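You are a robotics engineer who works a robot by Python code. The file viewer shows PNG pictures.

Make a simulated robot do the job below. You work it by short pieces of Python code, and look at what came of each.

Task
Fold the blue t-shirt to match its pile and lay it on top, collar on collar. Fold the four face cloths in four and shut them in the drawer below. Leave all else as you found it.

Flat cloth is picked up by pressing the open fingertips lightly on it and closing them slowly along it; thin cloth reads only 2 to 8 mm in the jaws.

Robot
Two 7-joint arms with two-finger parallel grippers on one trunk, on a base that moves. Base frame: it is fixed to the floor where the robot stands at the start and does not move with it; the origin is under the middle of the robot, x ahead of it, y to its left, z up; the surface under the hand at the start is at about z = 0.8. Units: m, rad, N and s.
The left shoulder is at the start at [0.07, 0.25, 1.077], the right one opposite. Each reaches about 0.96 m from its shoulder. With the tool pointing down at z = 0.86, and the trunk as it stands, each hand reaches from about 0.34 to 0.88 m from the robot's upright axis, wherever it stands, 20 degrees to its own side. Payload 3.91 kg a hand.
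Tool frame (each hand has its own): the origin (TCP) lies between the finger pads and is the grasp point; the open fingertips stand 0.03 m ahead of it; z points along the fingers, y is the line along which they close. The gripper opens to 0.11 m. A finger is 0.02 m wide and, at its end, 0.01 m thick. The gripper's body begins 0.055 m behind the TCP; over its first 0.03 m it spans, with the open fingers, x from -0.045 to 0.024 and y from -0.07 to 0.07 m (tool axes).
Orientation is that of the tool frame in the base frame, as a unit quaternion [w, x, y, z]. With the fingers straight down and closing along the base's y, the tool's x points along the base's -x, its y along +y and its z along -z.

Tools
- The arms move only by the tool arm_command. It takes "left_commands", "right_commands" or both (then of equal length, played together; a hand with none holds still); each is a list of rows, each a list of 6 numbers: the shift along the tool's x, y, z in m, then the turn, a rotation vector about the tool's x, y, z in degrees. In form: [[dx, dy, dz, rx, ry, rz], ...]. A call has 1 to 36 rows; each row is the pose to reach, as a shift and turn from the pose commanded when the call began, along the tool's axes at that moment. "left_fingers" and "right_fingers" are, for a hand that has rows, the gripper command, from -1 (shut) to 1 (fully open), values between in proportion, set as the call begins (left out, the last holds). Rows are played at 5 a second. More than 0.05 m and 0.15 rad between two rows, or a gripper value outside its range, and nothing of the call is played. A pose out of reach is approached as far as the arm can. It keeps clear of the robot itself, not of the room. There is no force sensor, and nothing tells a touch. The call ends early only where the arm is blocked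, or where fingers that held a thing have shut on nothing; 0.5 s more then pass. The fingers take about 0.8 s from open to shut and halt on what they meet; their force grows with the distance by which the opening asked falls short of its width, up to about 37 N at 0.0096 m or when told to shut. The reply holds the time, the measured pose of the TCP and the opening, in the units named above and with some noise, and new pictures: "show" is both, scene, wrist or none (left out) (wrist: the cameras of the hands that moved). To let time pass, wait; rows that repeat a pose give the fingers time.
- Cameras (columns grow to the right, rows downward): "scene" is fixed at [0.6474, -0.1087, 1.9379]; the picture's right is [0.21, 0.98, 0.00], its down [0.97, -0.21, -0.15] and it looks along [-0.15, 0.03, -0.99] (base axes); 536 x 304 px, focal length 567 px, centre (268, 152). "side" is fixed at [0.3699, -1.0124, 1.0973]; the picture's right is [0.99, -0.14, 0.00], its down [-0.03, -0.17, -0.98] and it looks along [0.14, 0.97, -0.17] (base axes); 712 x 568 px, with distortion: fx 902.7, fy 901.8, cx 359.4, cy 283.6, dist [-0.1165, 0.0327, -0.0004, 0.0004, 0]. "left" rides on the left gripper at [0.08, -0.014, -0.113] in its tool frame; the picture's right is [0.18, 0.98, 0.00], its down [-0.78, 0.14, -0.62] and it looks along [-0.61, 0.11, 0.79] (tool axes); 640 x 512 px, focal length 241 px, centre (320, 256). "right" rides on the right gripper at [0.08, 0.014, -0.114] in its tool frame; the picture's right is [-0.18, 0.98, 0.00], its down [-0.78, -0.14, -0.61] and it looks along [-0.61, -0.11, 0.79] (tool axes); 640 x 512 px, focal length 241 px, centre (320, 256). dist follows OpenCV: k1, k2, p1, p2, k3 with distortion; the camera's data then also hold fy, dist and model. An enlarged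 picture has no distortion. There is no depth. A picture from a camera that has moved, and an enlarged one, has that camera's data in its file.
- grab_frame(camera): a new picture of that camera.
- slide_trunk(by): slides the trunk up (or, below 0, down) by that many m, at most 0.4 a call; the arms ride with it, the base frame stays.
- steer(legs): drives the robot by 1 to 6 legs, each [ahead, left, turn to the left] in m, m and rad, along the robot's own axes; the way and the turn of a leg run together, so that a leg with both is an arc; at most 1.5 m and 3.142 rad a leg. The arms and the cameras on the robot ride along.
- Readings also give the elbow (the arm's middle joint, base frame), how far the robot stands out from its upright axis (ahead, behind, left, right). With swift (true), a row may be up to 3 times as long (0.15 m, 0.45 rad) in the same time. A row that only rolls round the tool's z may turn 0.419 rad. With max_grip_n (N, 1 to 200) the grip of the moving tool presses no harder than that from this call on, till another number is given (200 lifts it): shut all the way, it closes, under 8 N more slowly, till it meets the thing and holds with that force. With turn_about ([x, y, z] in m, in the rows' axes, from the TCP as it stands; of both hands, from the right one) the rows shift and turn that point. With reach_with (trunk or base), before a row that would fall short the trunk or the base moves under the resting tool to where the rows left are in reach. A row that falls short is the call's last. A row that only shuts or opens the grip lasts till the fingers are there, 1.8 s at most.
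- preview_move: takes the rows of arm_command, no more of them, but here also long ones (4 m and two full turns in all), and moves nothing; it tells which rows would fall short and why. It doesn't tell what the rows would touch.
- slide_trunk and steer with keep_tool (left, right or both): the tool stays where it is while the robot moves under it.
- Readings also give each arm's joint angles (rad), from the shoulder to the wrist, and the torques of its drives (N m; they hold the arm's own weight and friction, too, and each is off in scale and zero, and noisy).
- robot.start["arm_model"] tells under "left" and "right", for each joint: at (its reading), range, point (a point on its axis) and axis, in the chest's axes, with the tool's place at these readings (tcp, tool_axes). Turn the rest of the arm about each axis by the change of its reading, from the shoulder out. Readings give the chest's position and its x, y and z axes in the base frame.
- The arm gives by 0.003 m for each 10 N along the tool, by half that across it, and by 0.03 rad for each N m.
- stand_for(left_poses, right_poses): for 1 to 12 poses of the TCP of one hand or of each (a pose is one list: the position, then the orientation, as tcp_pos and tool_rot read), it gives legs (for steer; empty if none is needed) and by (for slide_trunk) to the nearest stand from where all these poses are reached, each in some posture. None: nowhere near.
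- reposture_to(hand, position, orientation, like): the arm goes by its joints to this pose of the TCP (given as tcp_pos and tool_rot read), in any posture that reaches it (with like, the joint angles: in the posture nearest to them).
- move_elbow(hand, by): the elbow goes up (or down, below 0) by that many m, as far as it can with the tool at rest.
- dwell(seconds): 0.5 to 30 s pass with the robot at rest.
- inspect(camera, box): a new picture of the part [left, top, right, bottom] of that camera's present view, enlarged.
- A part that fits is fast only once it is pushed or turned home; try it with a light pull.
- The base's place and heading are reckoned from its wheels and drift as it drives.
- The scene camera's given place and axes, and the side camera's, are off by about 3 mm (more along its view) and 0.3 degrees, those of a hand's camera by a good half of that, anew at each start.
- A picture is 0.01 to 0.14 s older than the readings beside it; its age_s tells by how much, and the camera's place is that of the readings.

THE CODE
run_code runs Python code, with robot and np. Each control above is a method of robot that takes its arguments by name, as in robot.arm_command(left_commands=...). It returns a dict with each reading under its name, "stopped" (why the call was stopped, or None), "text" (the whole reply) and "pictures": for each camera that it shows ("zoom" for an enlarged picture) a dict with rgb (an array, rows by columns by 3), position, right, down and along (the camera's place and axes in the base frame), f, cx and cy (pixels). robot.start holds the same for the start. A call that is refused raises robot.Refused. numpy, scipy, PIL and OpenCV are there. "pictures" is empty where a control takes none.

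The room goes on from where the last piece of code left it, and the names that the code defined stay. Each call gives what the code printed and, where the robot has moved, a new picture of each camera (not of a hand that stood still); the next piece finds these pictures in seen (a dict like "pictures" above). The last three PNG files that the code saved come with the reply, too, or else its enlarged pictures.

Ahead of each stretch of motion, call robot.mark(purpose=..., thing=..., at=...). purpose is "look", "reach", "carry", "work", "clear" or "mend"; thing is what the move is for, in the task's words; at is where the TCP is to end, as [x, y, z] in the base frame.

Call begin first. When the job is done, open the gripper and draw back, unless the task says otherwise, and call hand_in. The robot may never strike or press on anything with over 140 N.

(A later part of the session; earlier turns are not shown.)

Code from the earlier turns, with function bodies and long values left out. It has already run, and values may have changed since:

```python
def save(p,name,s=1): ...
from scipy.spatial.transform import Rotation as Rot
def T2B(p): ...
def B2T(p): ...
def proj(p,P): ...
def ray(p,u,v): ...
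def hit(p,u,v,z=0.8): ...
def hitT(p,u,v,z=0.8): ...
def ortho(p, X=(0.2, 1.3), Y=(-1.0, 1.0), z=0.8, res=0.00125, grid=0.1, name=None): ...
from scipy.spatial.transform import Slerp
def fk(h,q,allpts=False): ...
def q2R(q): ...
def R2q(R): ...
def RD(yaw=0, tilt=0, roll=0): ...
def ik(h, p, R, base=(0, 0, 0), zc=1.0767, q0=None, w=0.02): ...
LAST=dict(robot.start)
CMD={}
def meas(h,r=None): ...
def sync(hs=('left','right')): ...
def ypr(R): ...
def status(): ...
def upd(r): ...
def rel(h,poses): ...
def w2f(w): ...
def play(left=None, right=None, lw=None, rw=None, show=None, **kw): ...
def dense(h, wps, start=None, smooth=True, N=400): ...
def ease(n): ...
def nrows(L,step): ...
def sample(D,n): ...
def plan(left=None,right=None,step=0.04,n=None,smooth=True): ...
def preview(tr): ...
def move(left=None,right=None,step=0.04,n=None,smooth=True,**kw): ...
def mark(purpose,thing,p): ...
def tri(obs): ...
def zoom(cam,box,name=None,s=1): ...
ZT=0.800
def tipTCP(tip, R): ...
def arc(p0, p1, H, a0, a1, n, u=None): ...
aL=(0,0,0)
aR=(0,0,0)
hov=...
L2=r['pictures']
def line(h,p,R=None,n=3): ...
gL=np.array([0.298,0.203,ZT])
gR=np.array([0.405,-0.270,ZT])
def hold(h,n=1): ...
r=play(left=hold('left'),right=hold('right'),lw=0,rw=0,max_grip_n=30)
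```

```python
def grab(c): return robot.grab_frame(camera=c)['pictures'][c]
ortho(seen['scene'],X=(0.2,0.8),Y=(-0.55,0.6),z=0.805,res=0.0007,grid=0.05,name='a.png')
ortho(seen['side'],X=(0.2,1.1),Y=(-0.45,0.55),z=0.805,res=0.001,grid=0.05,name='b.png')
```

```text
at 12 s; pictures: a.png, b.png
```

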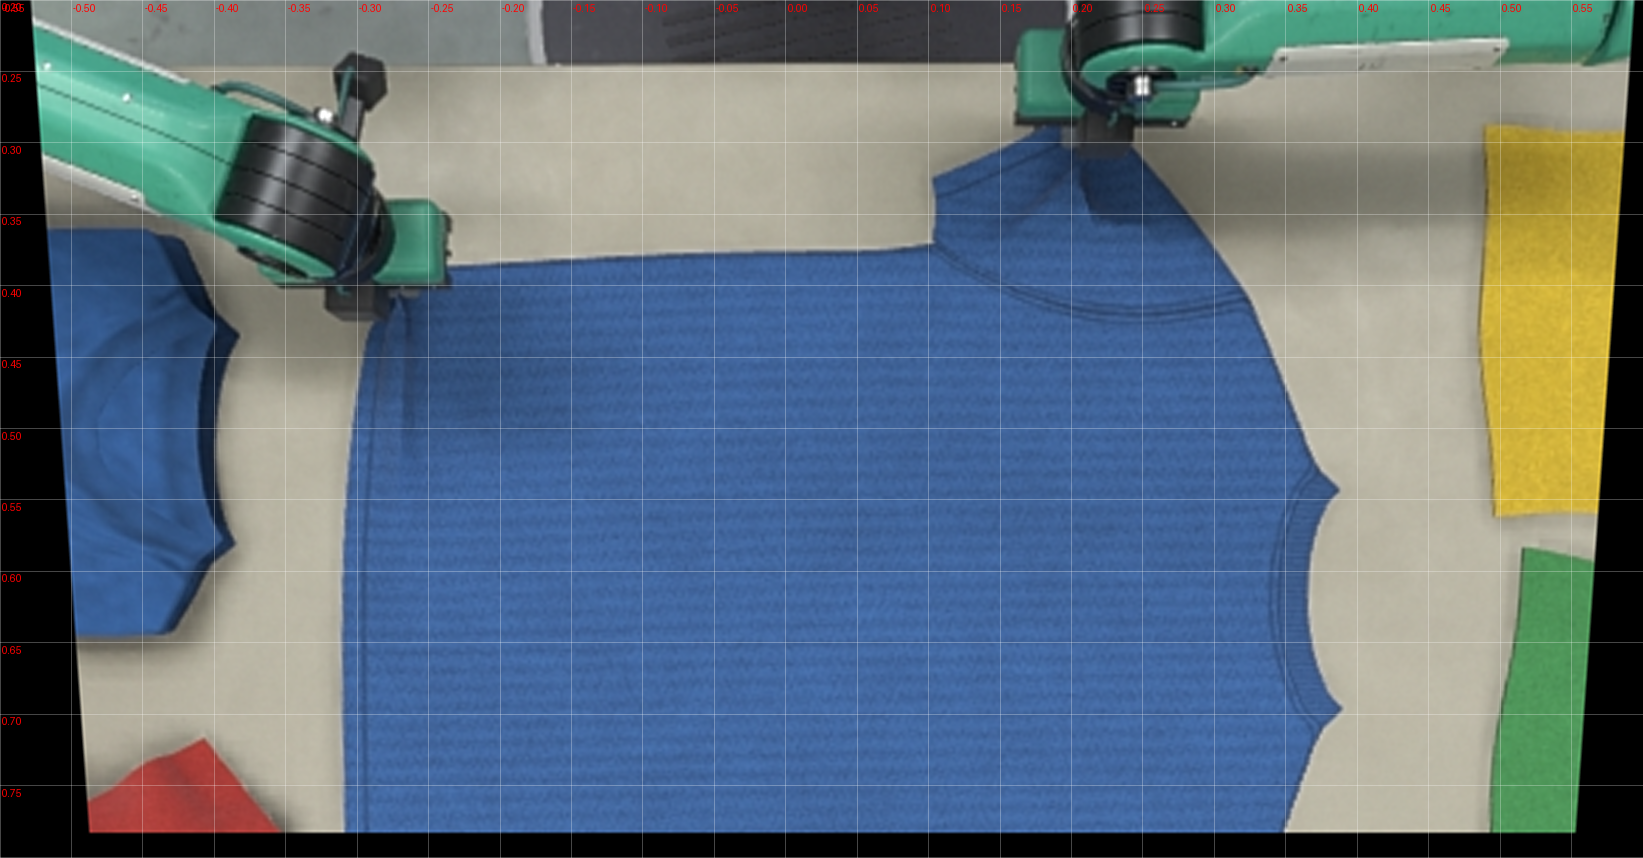

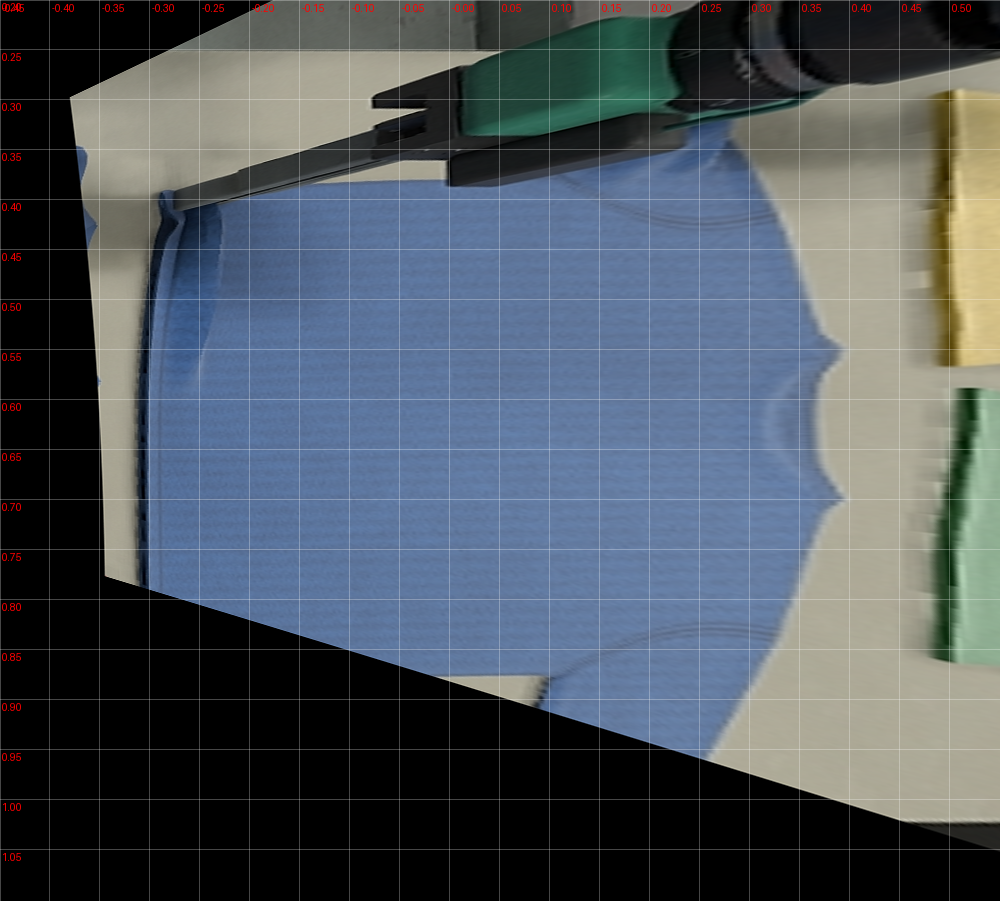

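```python
eL=np.array([0.665,0.203,ZT+0.032]); eR=np.array([0.585,-0.270,ZT+0.026])
fl=arc(gL+[0,0,0.004],eL,0.135,aL,(0,-25,0),18); fr=arc(gR+[0,0,0.004],eR,0.062,aR,(0,-35,0),18)
pv=preview({'left':fl,'right':fr})
if 'every row' in pv['text']:
    mark('work','fold the near side of the blue t-shirt',fl[-1][0])
    r=play(left=fl,right=fr,show='both'); status()
    ortho(r['pictures']['scene'],X=(0.2,0.8),Y=(-0.55,0.6),z=0.81,res=0.0007,grid=0.05,name='a.png')
    zoom('side',[200,280,600,568],'b.png')
```

```text
preview 18 rows: every row is in reach
left T [0.6776 0.2029 0.8644] ypr [ -0.3 -25.1  -0.1] dp [-0.  -0.1  1. ] dr [-0.1  0.1 -0.3] w 0.0038 q [ 1.57  0.02 -1.72  0.66  1.87 -1.87  0.43]
right T [ 0.6024 -0.2706  0.8569] ypr [ -0.1 -35.    0.2] dp [ 0.2 -0.6  0.6] dr [ 0.1  0.  -0.2] w 0.0035 q [ 1.5   1.   -1.63  1.51 -1.19  1.9  -2.37]
clock 17.0 stopped None
at 17 s; pictures: scene, right, left, side, a.png, b.png
```

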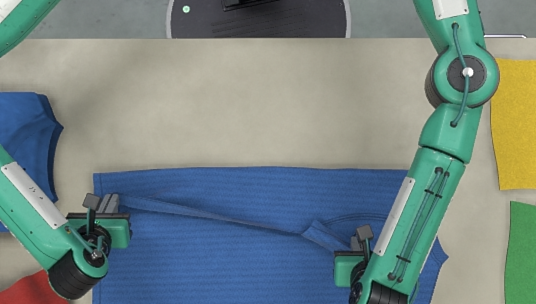

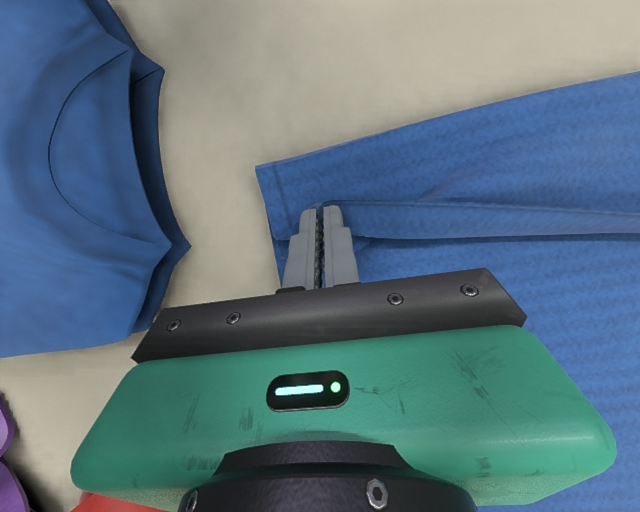

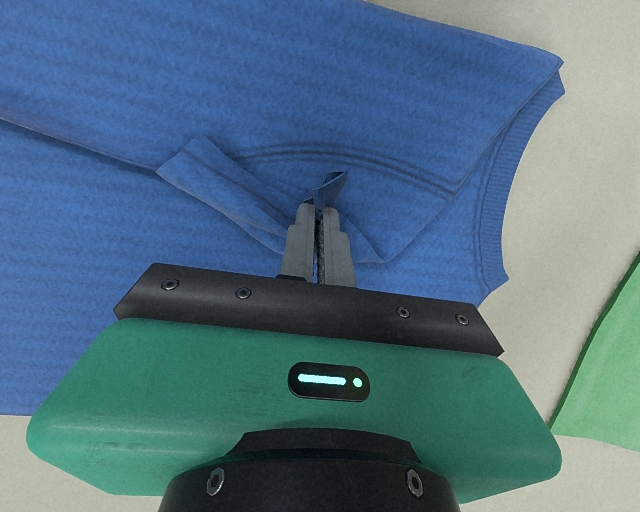

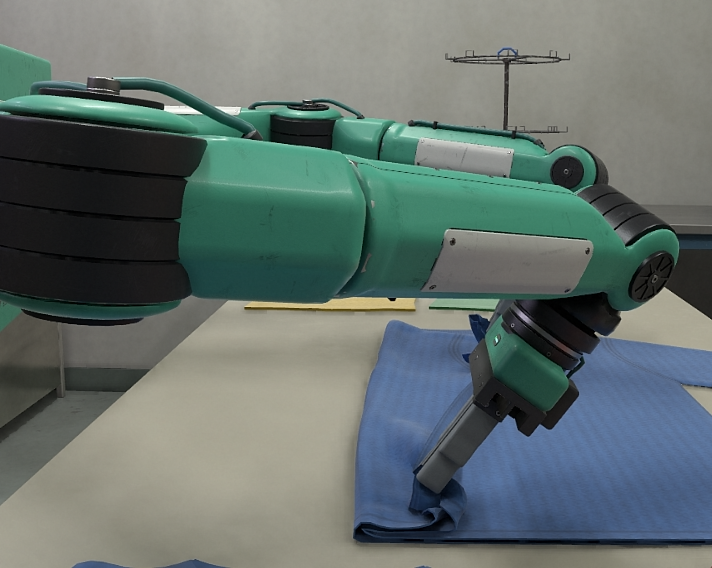

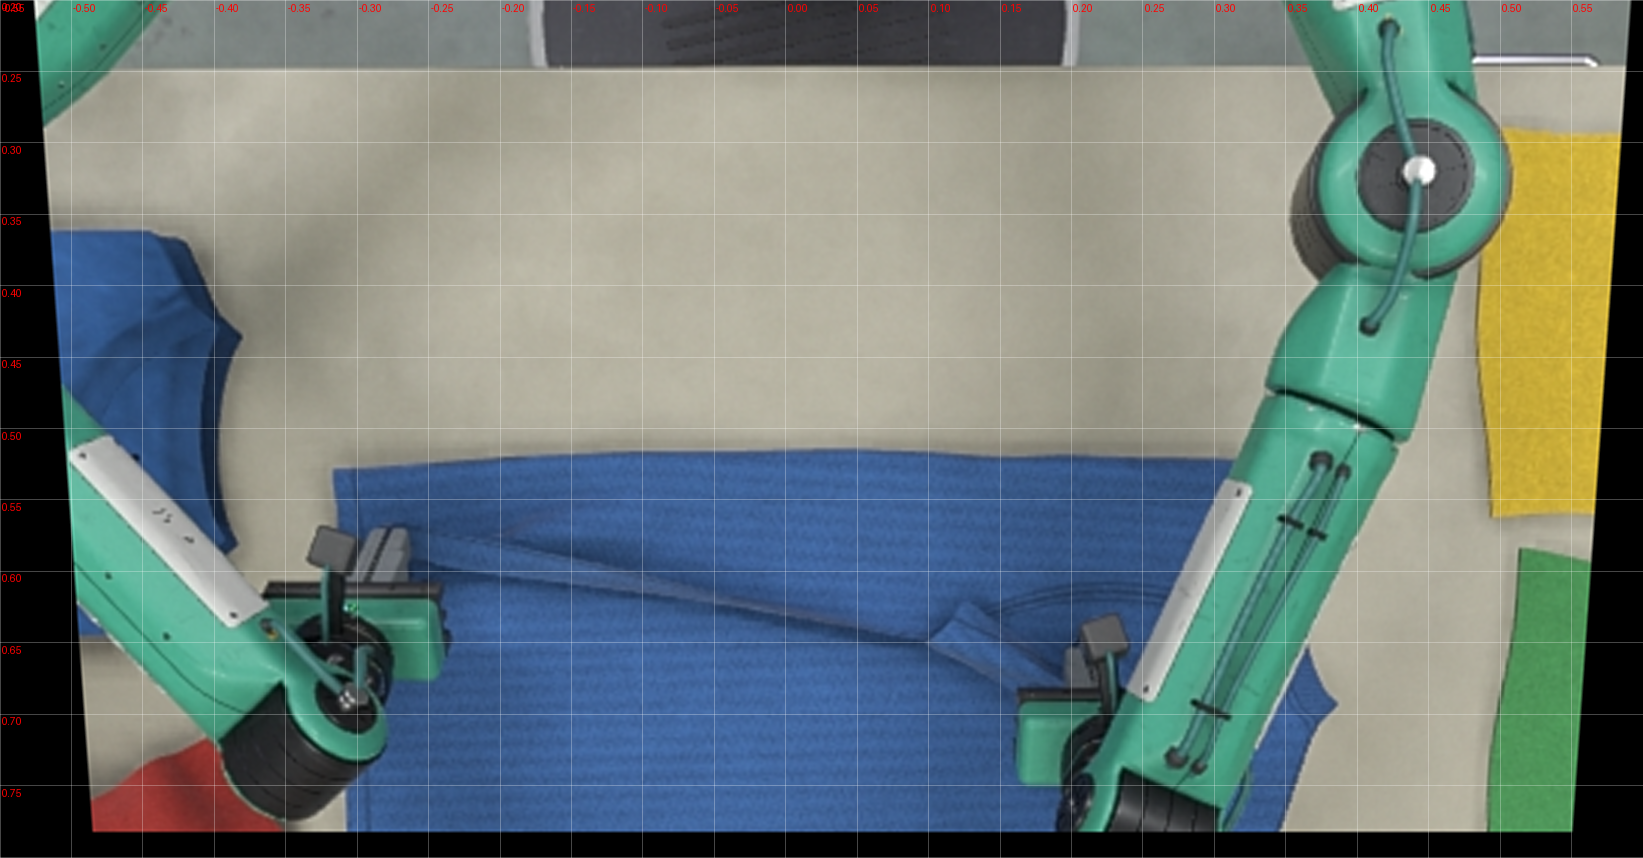

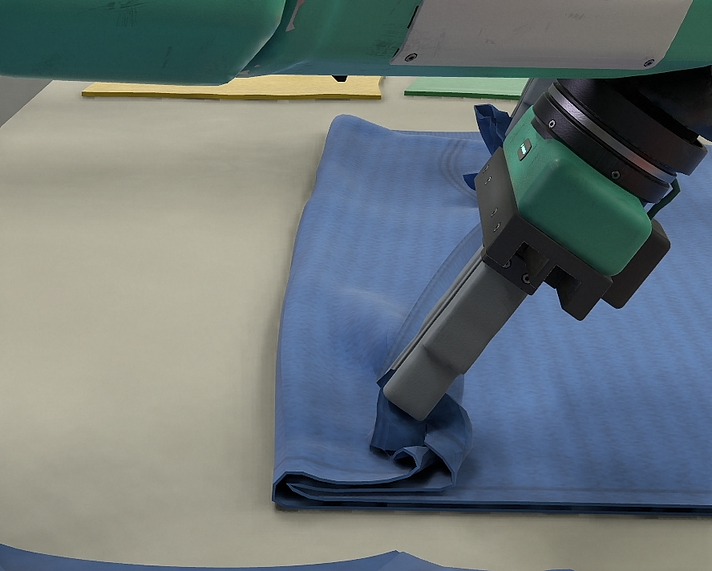

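```python
def tw(x,y,h,yaw=0,tilt=0,roll=0):
    R=RD(yaw,tilt,roll); return (tipTCP((x,y,ZT+h),R),R)
backL=[tw(0.58,0.203,0.125,0,-25),tw(0.45,0.203,0.145,0,-25)]
backR=[tw(0.535,-0.27,0.065,0,-33),tw(0.46,-0.27,0.062,0,-30)]
b=plan(left=backL,right=backR,step=0.03)
sv=dict(CMD)
for tl,trr in [(-40,-45),(-45,-50),(-50,-55),(-55,-60)]:
    CMD['left']=b['left'][-1]; CMD['right']=b['right'][-1]
    f=plan(left=[tw(0.54,0.203,0.115,0,(tl-25)/2),tw(0.60,0.203,0.045,0,tl)],right=[tw(0.505,-0.27,0.058,0,(trr-30)/2),tw(0.535,-0.27,0.032,0,trr)],step=0.03)
    CMD.update(sv)
    print(tl,trr); preview({h:b[h]+f[h] for h in b})
```

```text
-40 -45
preview 20 rows: every row is in reach
-45 -50
preview 20 rows: every row is in reach
-50 -55
preview 20 rows: left hand would fall short: row 19, 20 (row 19: joint 3, 6 at its end (1 is at the shoulder); short by 0.007 m and 0.017 rad; no clear posture reaches the last pose from here; it does with the base 0.1 m ahead and 0.0 to the left; it does with the tool turned by [0.157, -0.419, -0.279] rad about the base axes; with reach_with the robot looks for a place from which the rows are in reach)
-55 -60
preview 20 rows: left hand would fall short: row 18, 19, 20 (row 18: joint 3, 6 at its end (1 is at the shoulder); short by 0.009 m and 0.035 rad; no clear posture reaches the last pose from here; it does with the base 0.1 m ahead and 0.0 to the left; it does with the tool turned by [0.122, -0.401, -0.297] rad about the base axes; with reach_with the robot looks for a place from which the rows are in reach)
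at 17 s; pictures: scene, side
```

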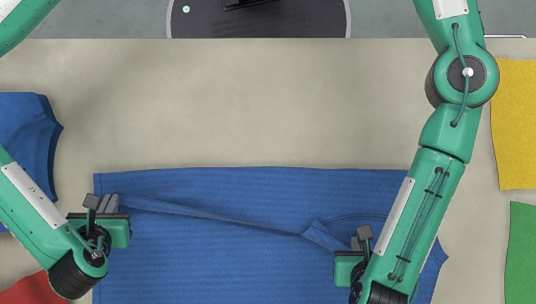

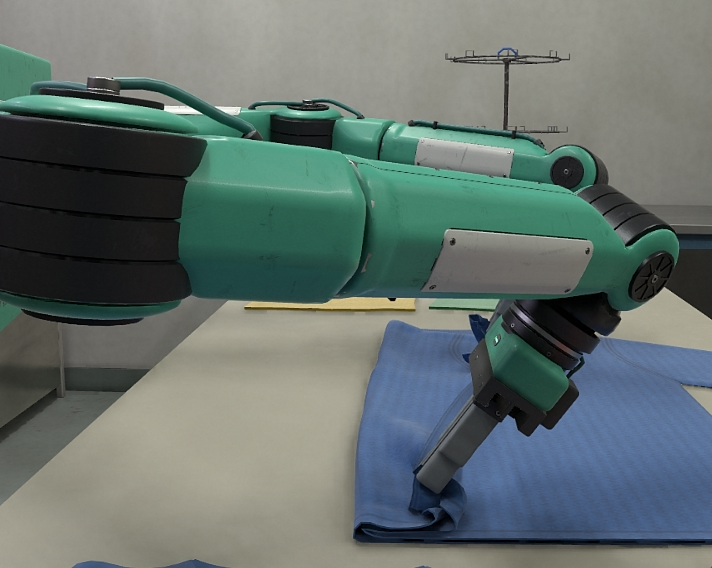

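```python
mark('mend','re-lay the near side fold of the blue t-shirt',backL[-1][0])
r=play(**b,show='both'); status()
ortho(r['pictures']['scene'],X=(0.2,0.8),Y=(-0.55,0.6),z=0.805,res=0.0007,grid=0.05,name='a.png')
zoom('side',[150,280,550,568],'b.png')
```

```text
left T [0.4608 0.2032 0.9774] ypr [ -0.4 -25.   -0.2] dp [-1.9  0.2  1. ] dr [-0.2 -0.  -0.3] w 0.0038 q [ 1.81  0.5  -1.69  1.73  2.14 -1.77  1.02]
right T [ 0.4743 -0.2697  0.8943] ypr [  0.  -30.3  -0. ] dp [-0.7  0.3  1.3] dr [-0.   0.3  0. ] w 0.0035 q [ 1.55  1.26 -1.59  2.01 -1.15  1.83 -2.12]
clock 20.1 stopped None
at 20 s; pictures: scene, right, left, side, a.png, b.png
```

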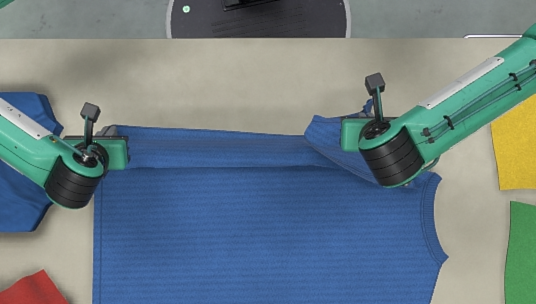

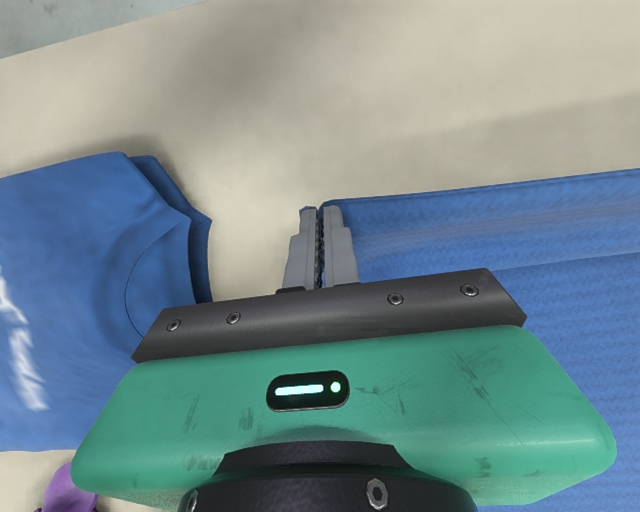

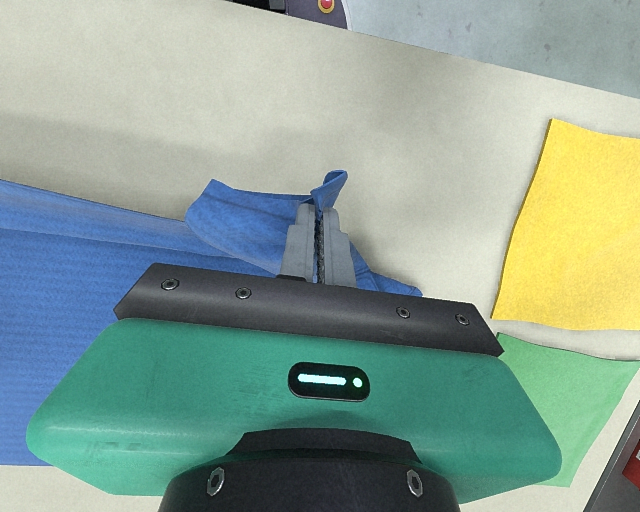

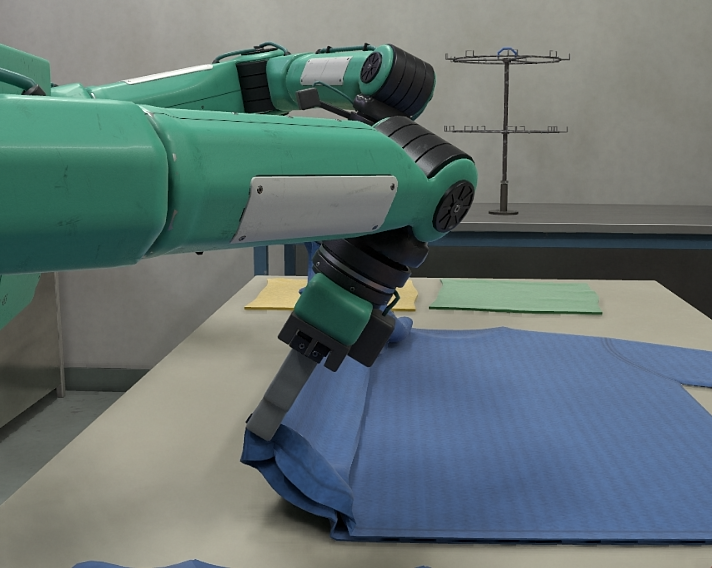

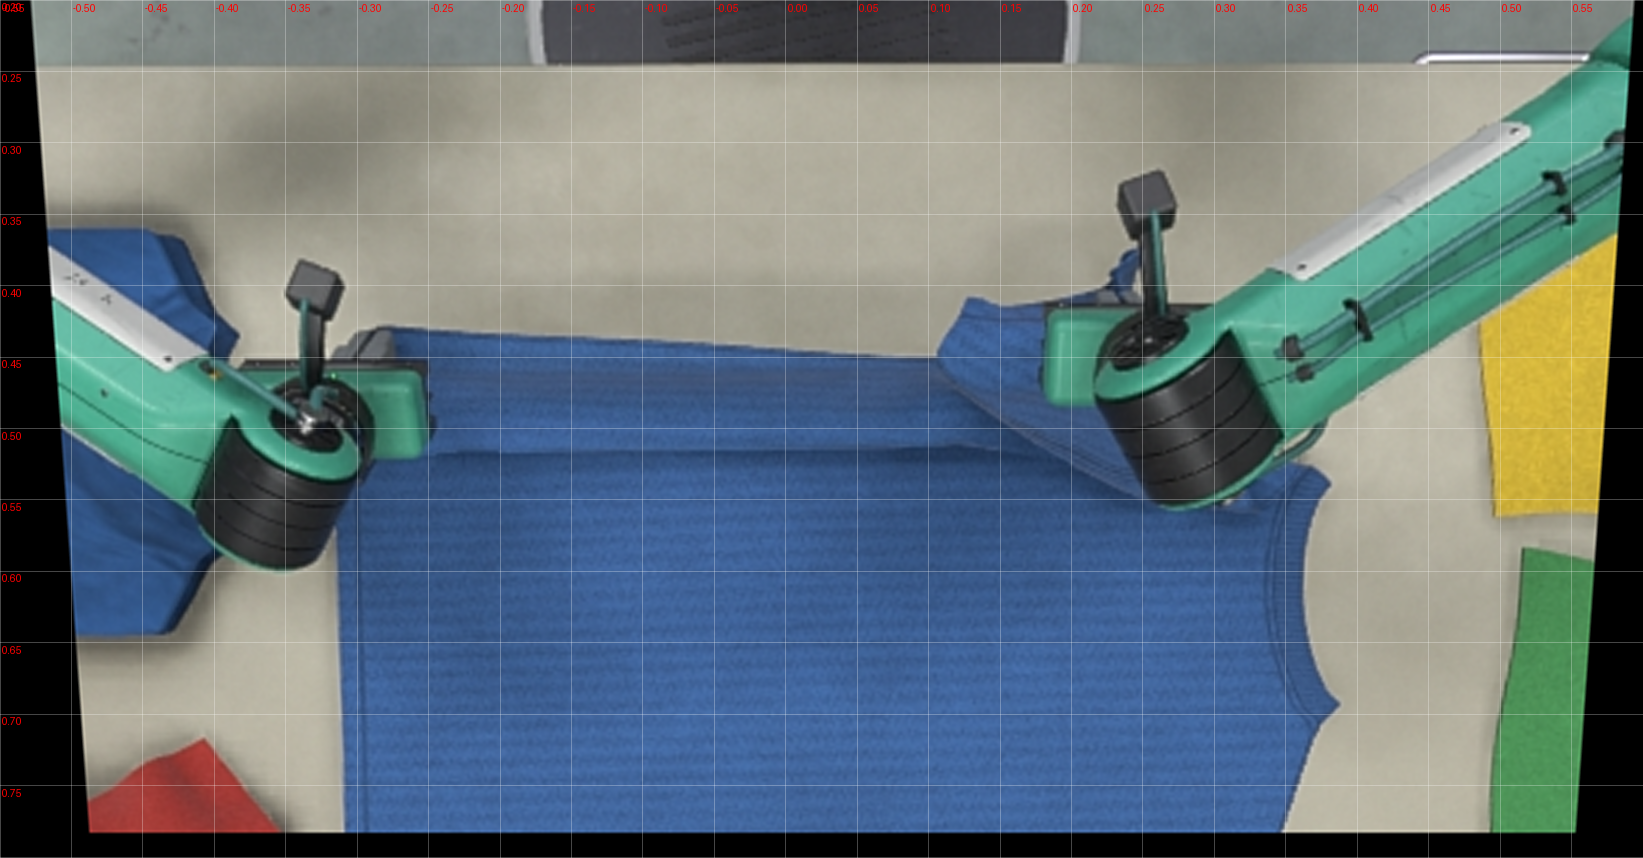

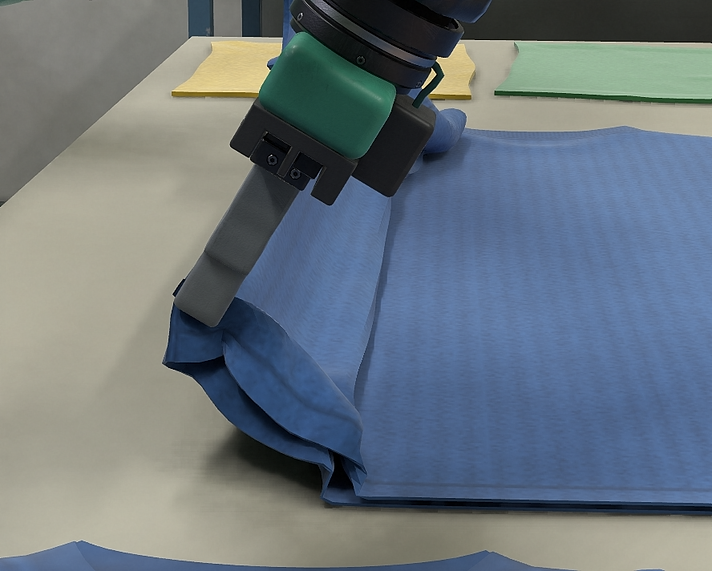

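```python
b=plan(left=[tw(0.37,0.203,0.10,0,-12),tw(0.305,0.203,0.04,0,-3)],right=[tw(0.432,-0.27,0.045,0,-18),tw(0.408,-0.27,0.02,0,-8)],step=0.03)
pv=preview(b)
if 'every row' in pv['text']:
    mark('mend','flatten the crease in the near side of the blue t-shirt',b['left'][-1][0])
    r=play(**b,show='both'); status()
    ortho(r['pictures']['scene'],X=(0.2,0.8),Y=(-0.55,0.6),z=0.805,res=0.0007,grid=0.05,name='a.png')
    zoom('side',[100,280,500,568],'b.png')
```

```text
preview 9 rows: every row is in reach
left T [0.3051 0.2032 0.8718] ypr [-0.2 -3.1 -0.1] dp [-1.5  0.2  1.3] dr [-0.1  0.1 -0.2] w 0.0038 q [ 1.75  0.7  -1.81  2.44  1.62 -1.39  1.49]
right T [ 0.4112 -0.2696  0.8517] ypr [-0.  -8.3  0.2] dp [-0.9  0.4  0.6] dr [ 0.2  0.3 -0.1] w 0.0035 q [ 1.48  1.46 -1.6   2.4  -1.54  1.55 -1.98]
clock 22.7 stopped None
at 23 s; pictures: scene, right, left, side, a.png, b.png
```

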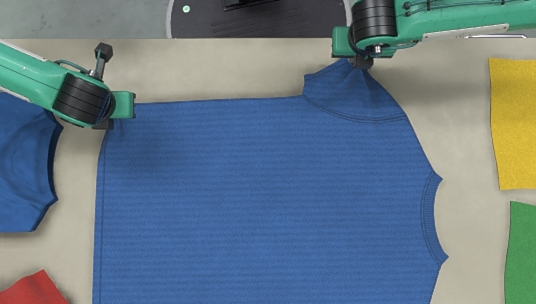

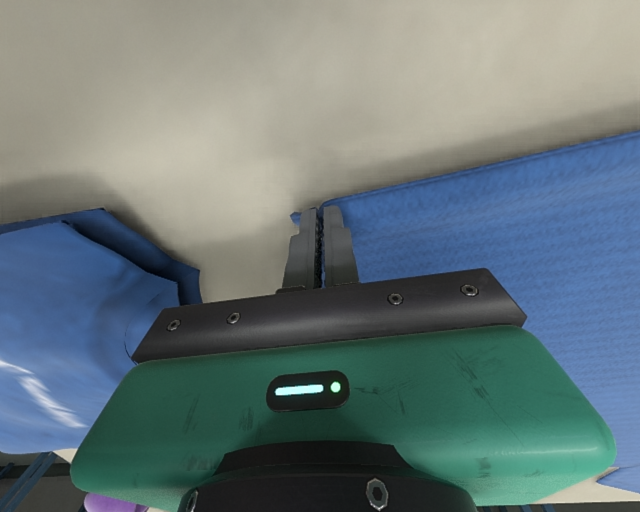

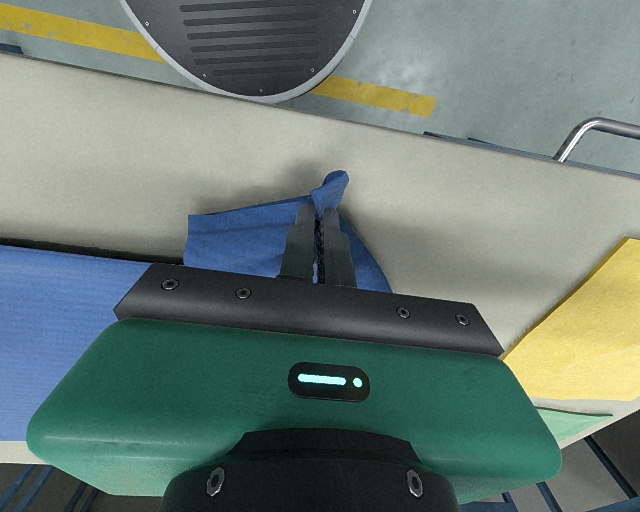

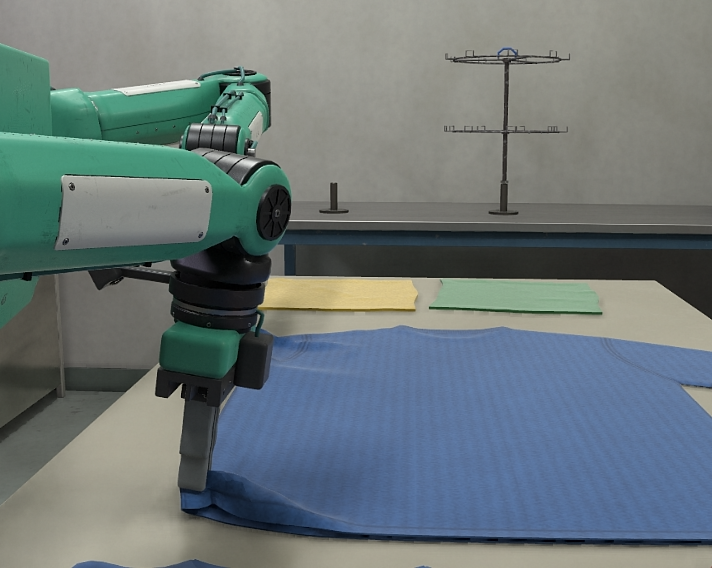

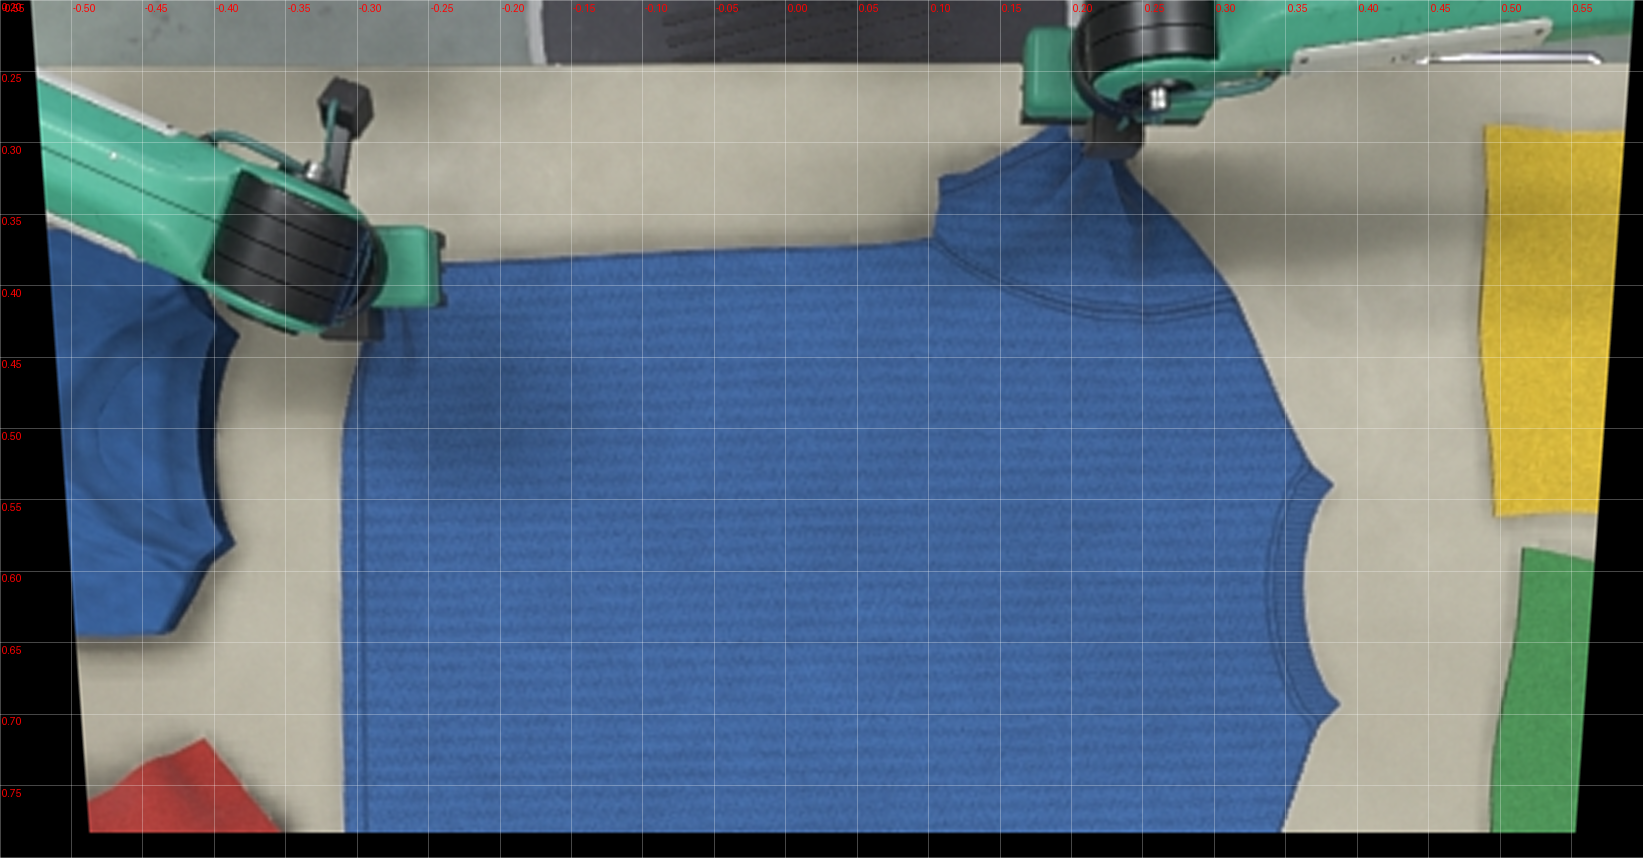

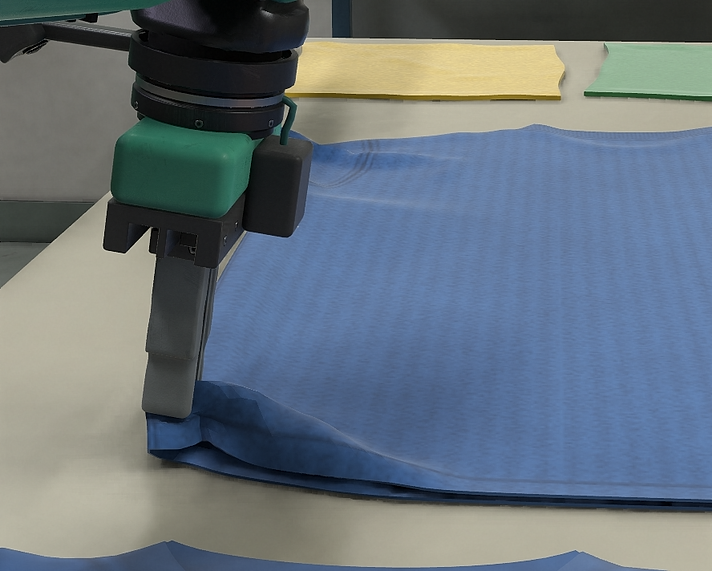

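```python
f=plan(left=[tw(0.37,0.203,0.105,0,-13),tw(0.47,0.203,0.135,0,-27),tw(0.545,0.203,0.10,0,-38),tw(0.585,0.203,0.05,0,-45)],
       right=[tw(0.44,-0.27,0.045,0,-22),tw(0.48,-0.27,0.055,0,-36),tw(0.51,-0.27,0.047,0,-48),tw(0.527,-0.27,0.03,0,-58)],step=0.03)
pv=preview(f)
if 'every row' in pv['text']:
    mark('work','fold the near side of the blue t-shirt',f['left'][-1][0])
    r=play(**f,show='both'); status()
    ortho(r['pictures']['scene'],X=(0.2,0.8),Y=(-0.55,0.6),z=0.808,res=0.0007,grid=0.05,name='a.png')
    zoom('side',[200,280,600,568],'b.png')
```

```text
preview 15 rows: every row is in reach
left T [0.6053 0.2033 0.8797] ypr [ -0.  -44.8  -0.3] dp [-0.9  0.3  1.4] dr [-0.2 -0.2  0.2] w 0.0038 q [ 1.67  0.05 -2.07  0.8   2.35 -2.    0.49]
right T [ 0.5514 -0.2702  0.8558] ypr [  0.1 -57.9   0.3] dp [-1.  -0.2  1.4] dr [ 0.1 -0.1 -0.2] w 0.0032 q [ 1.62  0.95 -1.96  1.47 -0.84  2.   -2.39]
clock 26.1 stopped None
at 27 s; pictures: scene, right, left, side, a.png, b.png
```

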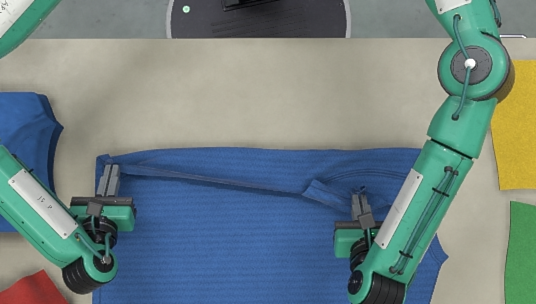

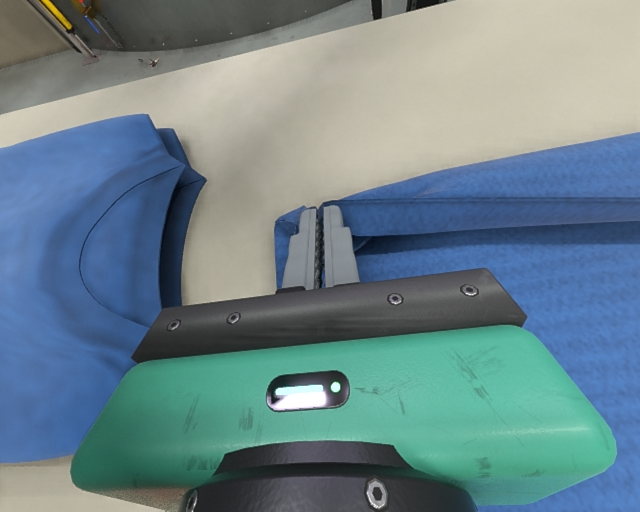

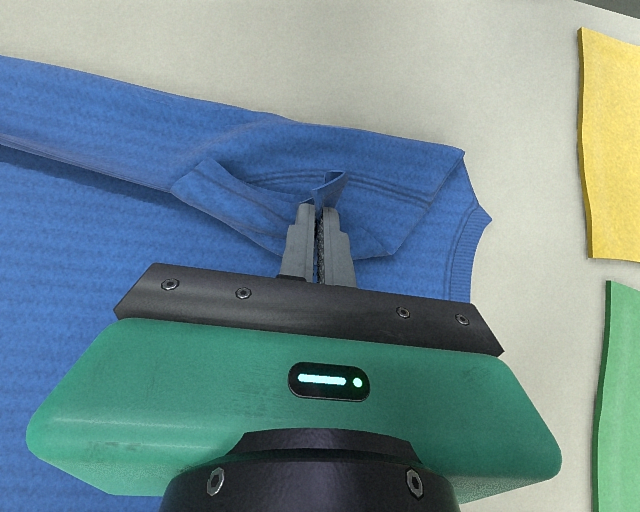

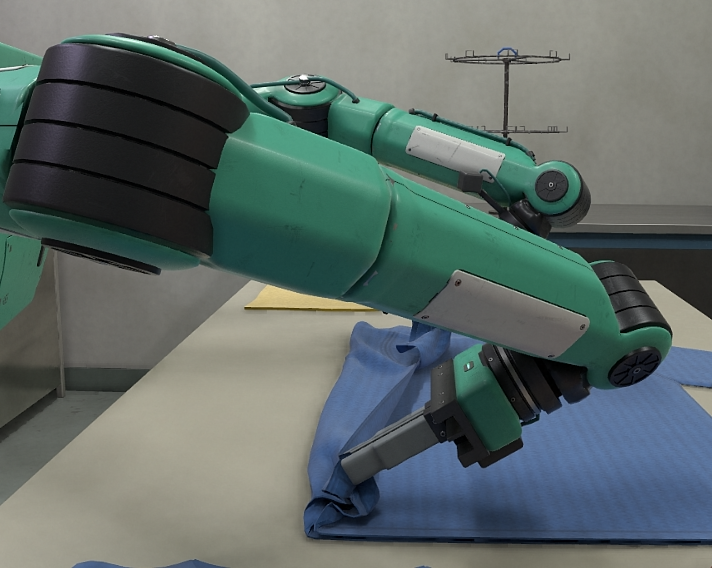

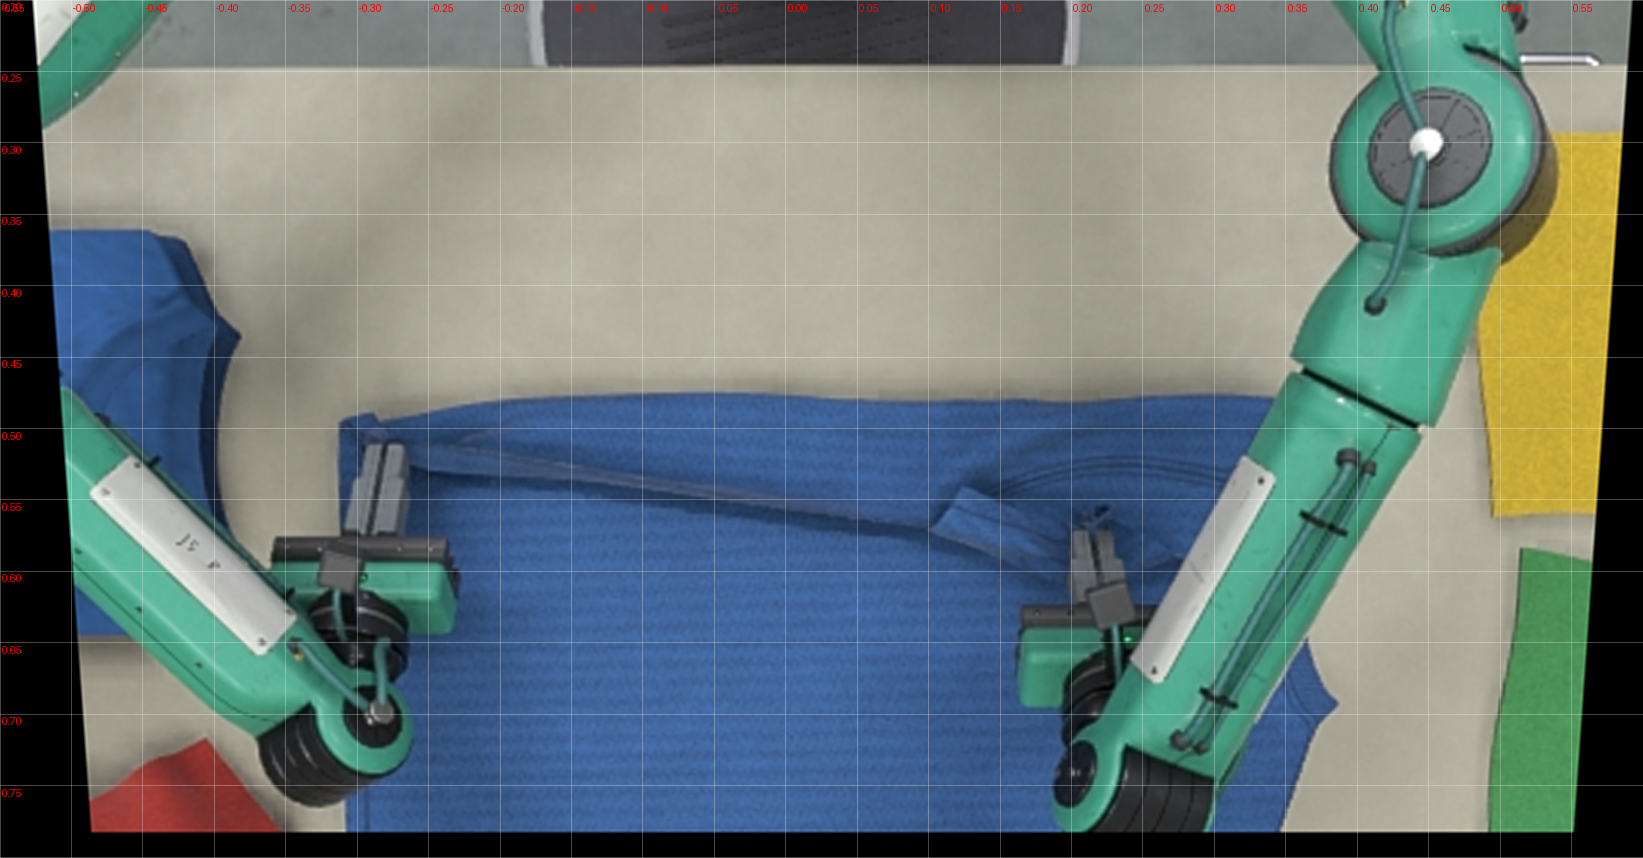

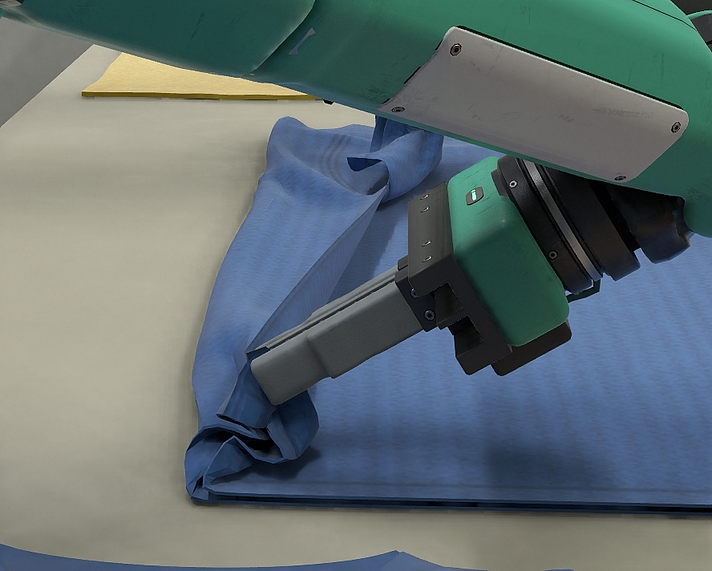

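```python
f=plan(left=[tw(0.603,0.205,0.042,0,-42)],right=[tw(0.552,-0.272,0.027,0,-56)],n=3)
pv=preview(f)
if 'every row' in pv['text']:
    r=play(**f); 
    mark('clear','let go of the near side of the blue t-shirt',CMD['left'][0]+[0.02,0,0.07])
    r=play(left=hold('left'),right=hold('right'),lw=0.035,rw=0.035)
    g=plan(left=[tw(0.635,0.205,0.065,0,-30),tw(0.66,0.205,0.12,0,-12)],right=[tw(0.59,-0.272,0.05,0,-42),tw(0.63,-0.272,0.12,0,-15)],step=0.035)
    pv=preview(g)
    if 'every row' in pv['text']:
        r=play(**g,show='both'); status()
        ortho(r['pictures']['scene'],X=(0.2,0.8),Y=(-0.55,0.6),z=0.808,res=0.0007,grid=0.05,name='a.png')
        zoom('side',[200,280,600,568],'b.png')
```

```text
preview 3 rows: every row is in reach
preview 9 rows: every row is in reach
left T [0.6653 0.2042 0.9531] ypr [ -0.3 -12.    0.2] dp [-1.  -0.8  1.7] dr [ 0.2  0.  -0.3] w 0.0348 q [ 1.89  0.15 -2.04  1.03  2.17 -1.58  0.53]
right T [ 0.6368 -0.2724  0.9527] ypr [  0.  -15.    0.2] dp [-1.  -0.4  1.1] dr [ 0.2  0.  -0. ] w 0.0354 q [ 1.9   1.04 -1.87  1.61 -1.23  1.74 -2.37]
clock 31.7 stopped None
at 32 s; pictures: scene, right, left, side, a.png, b.png
```

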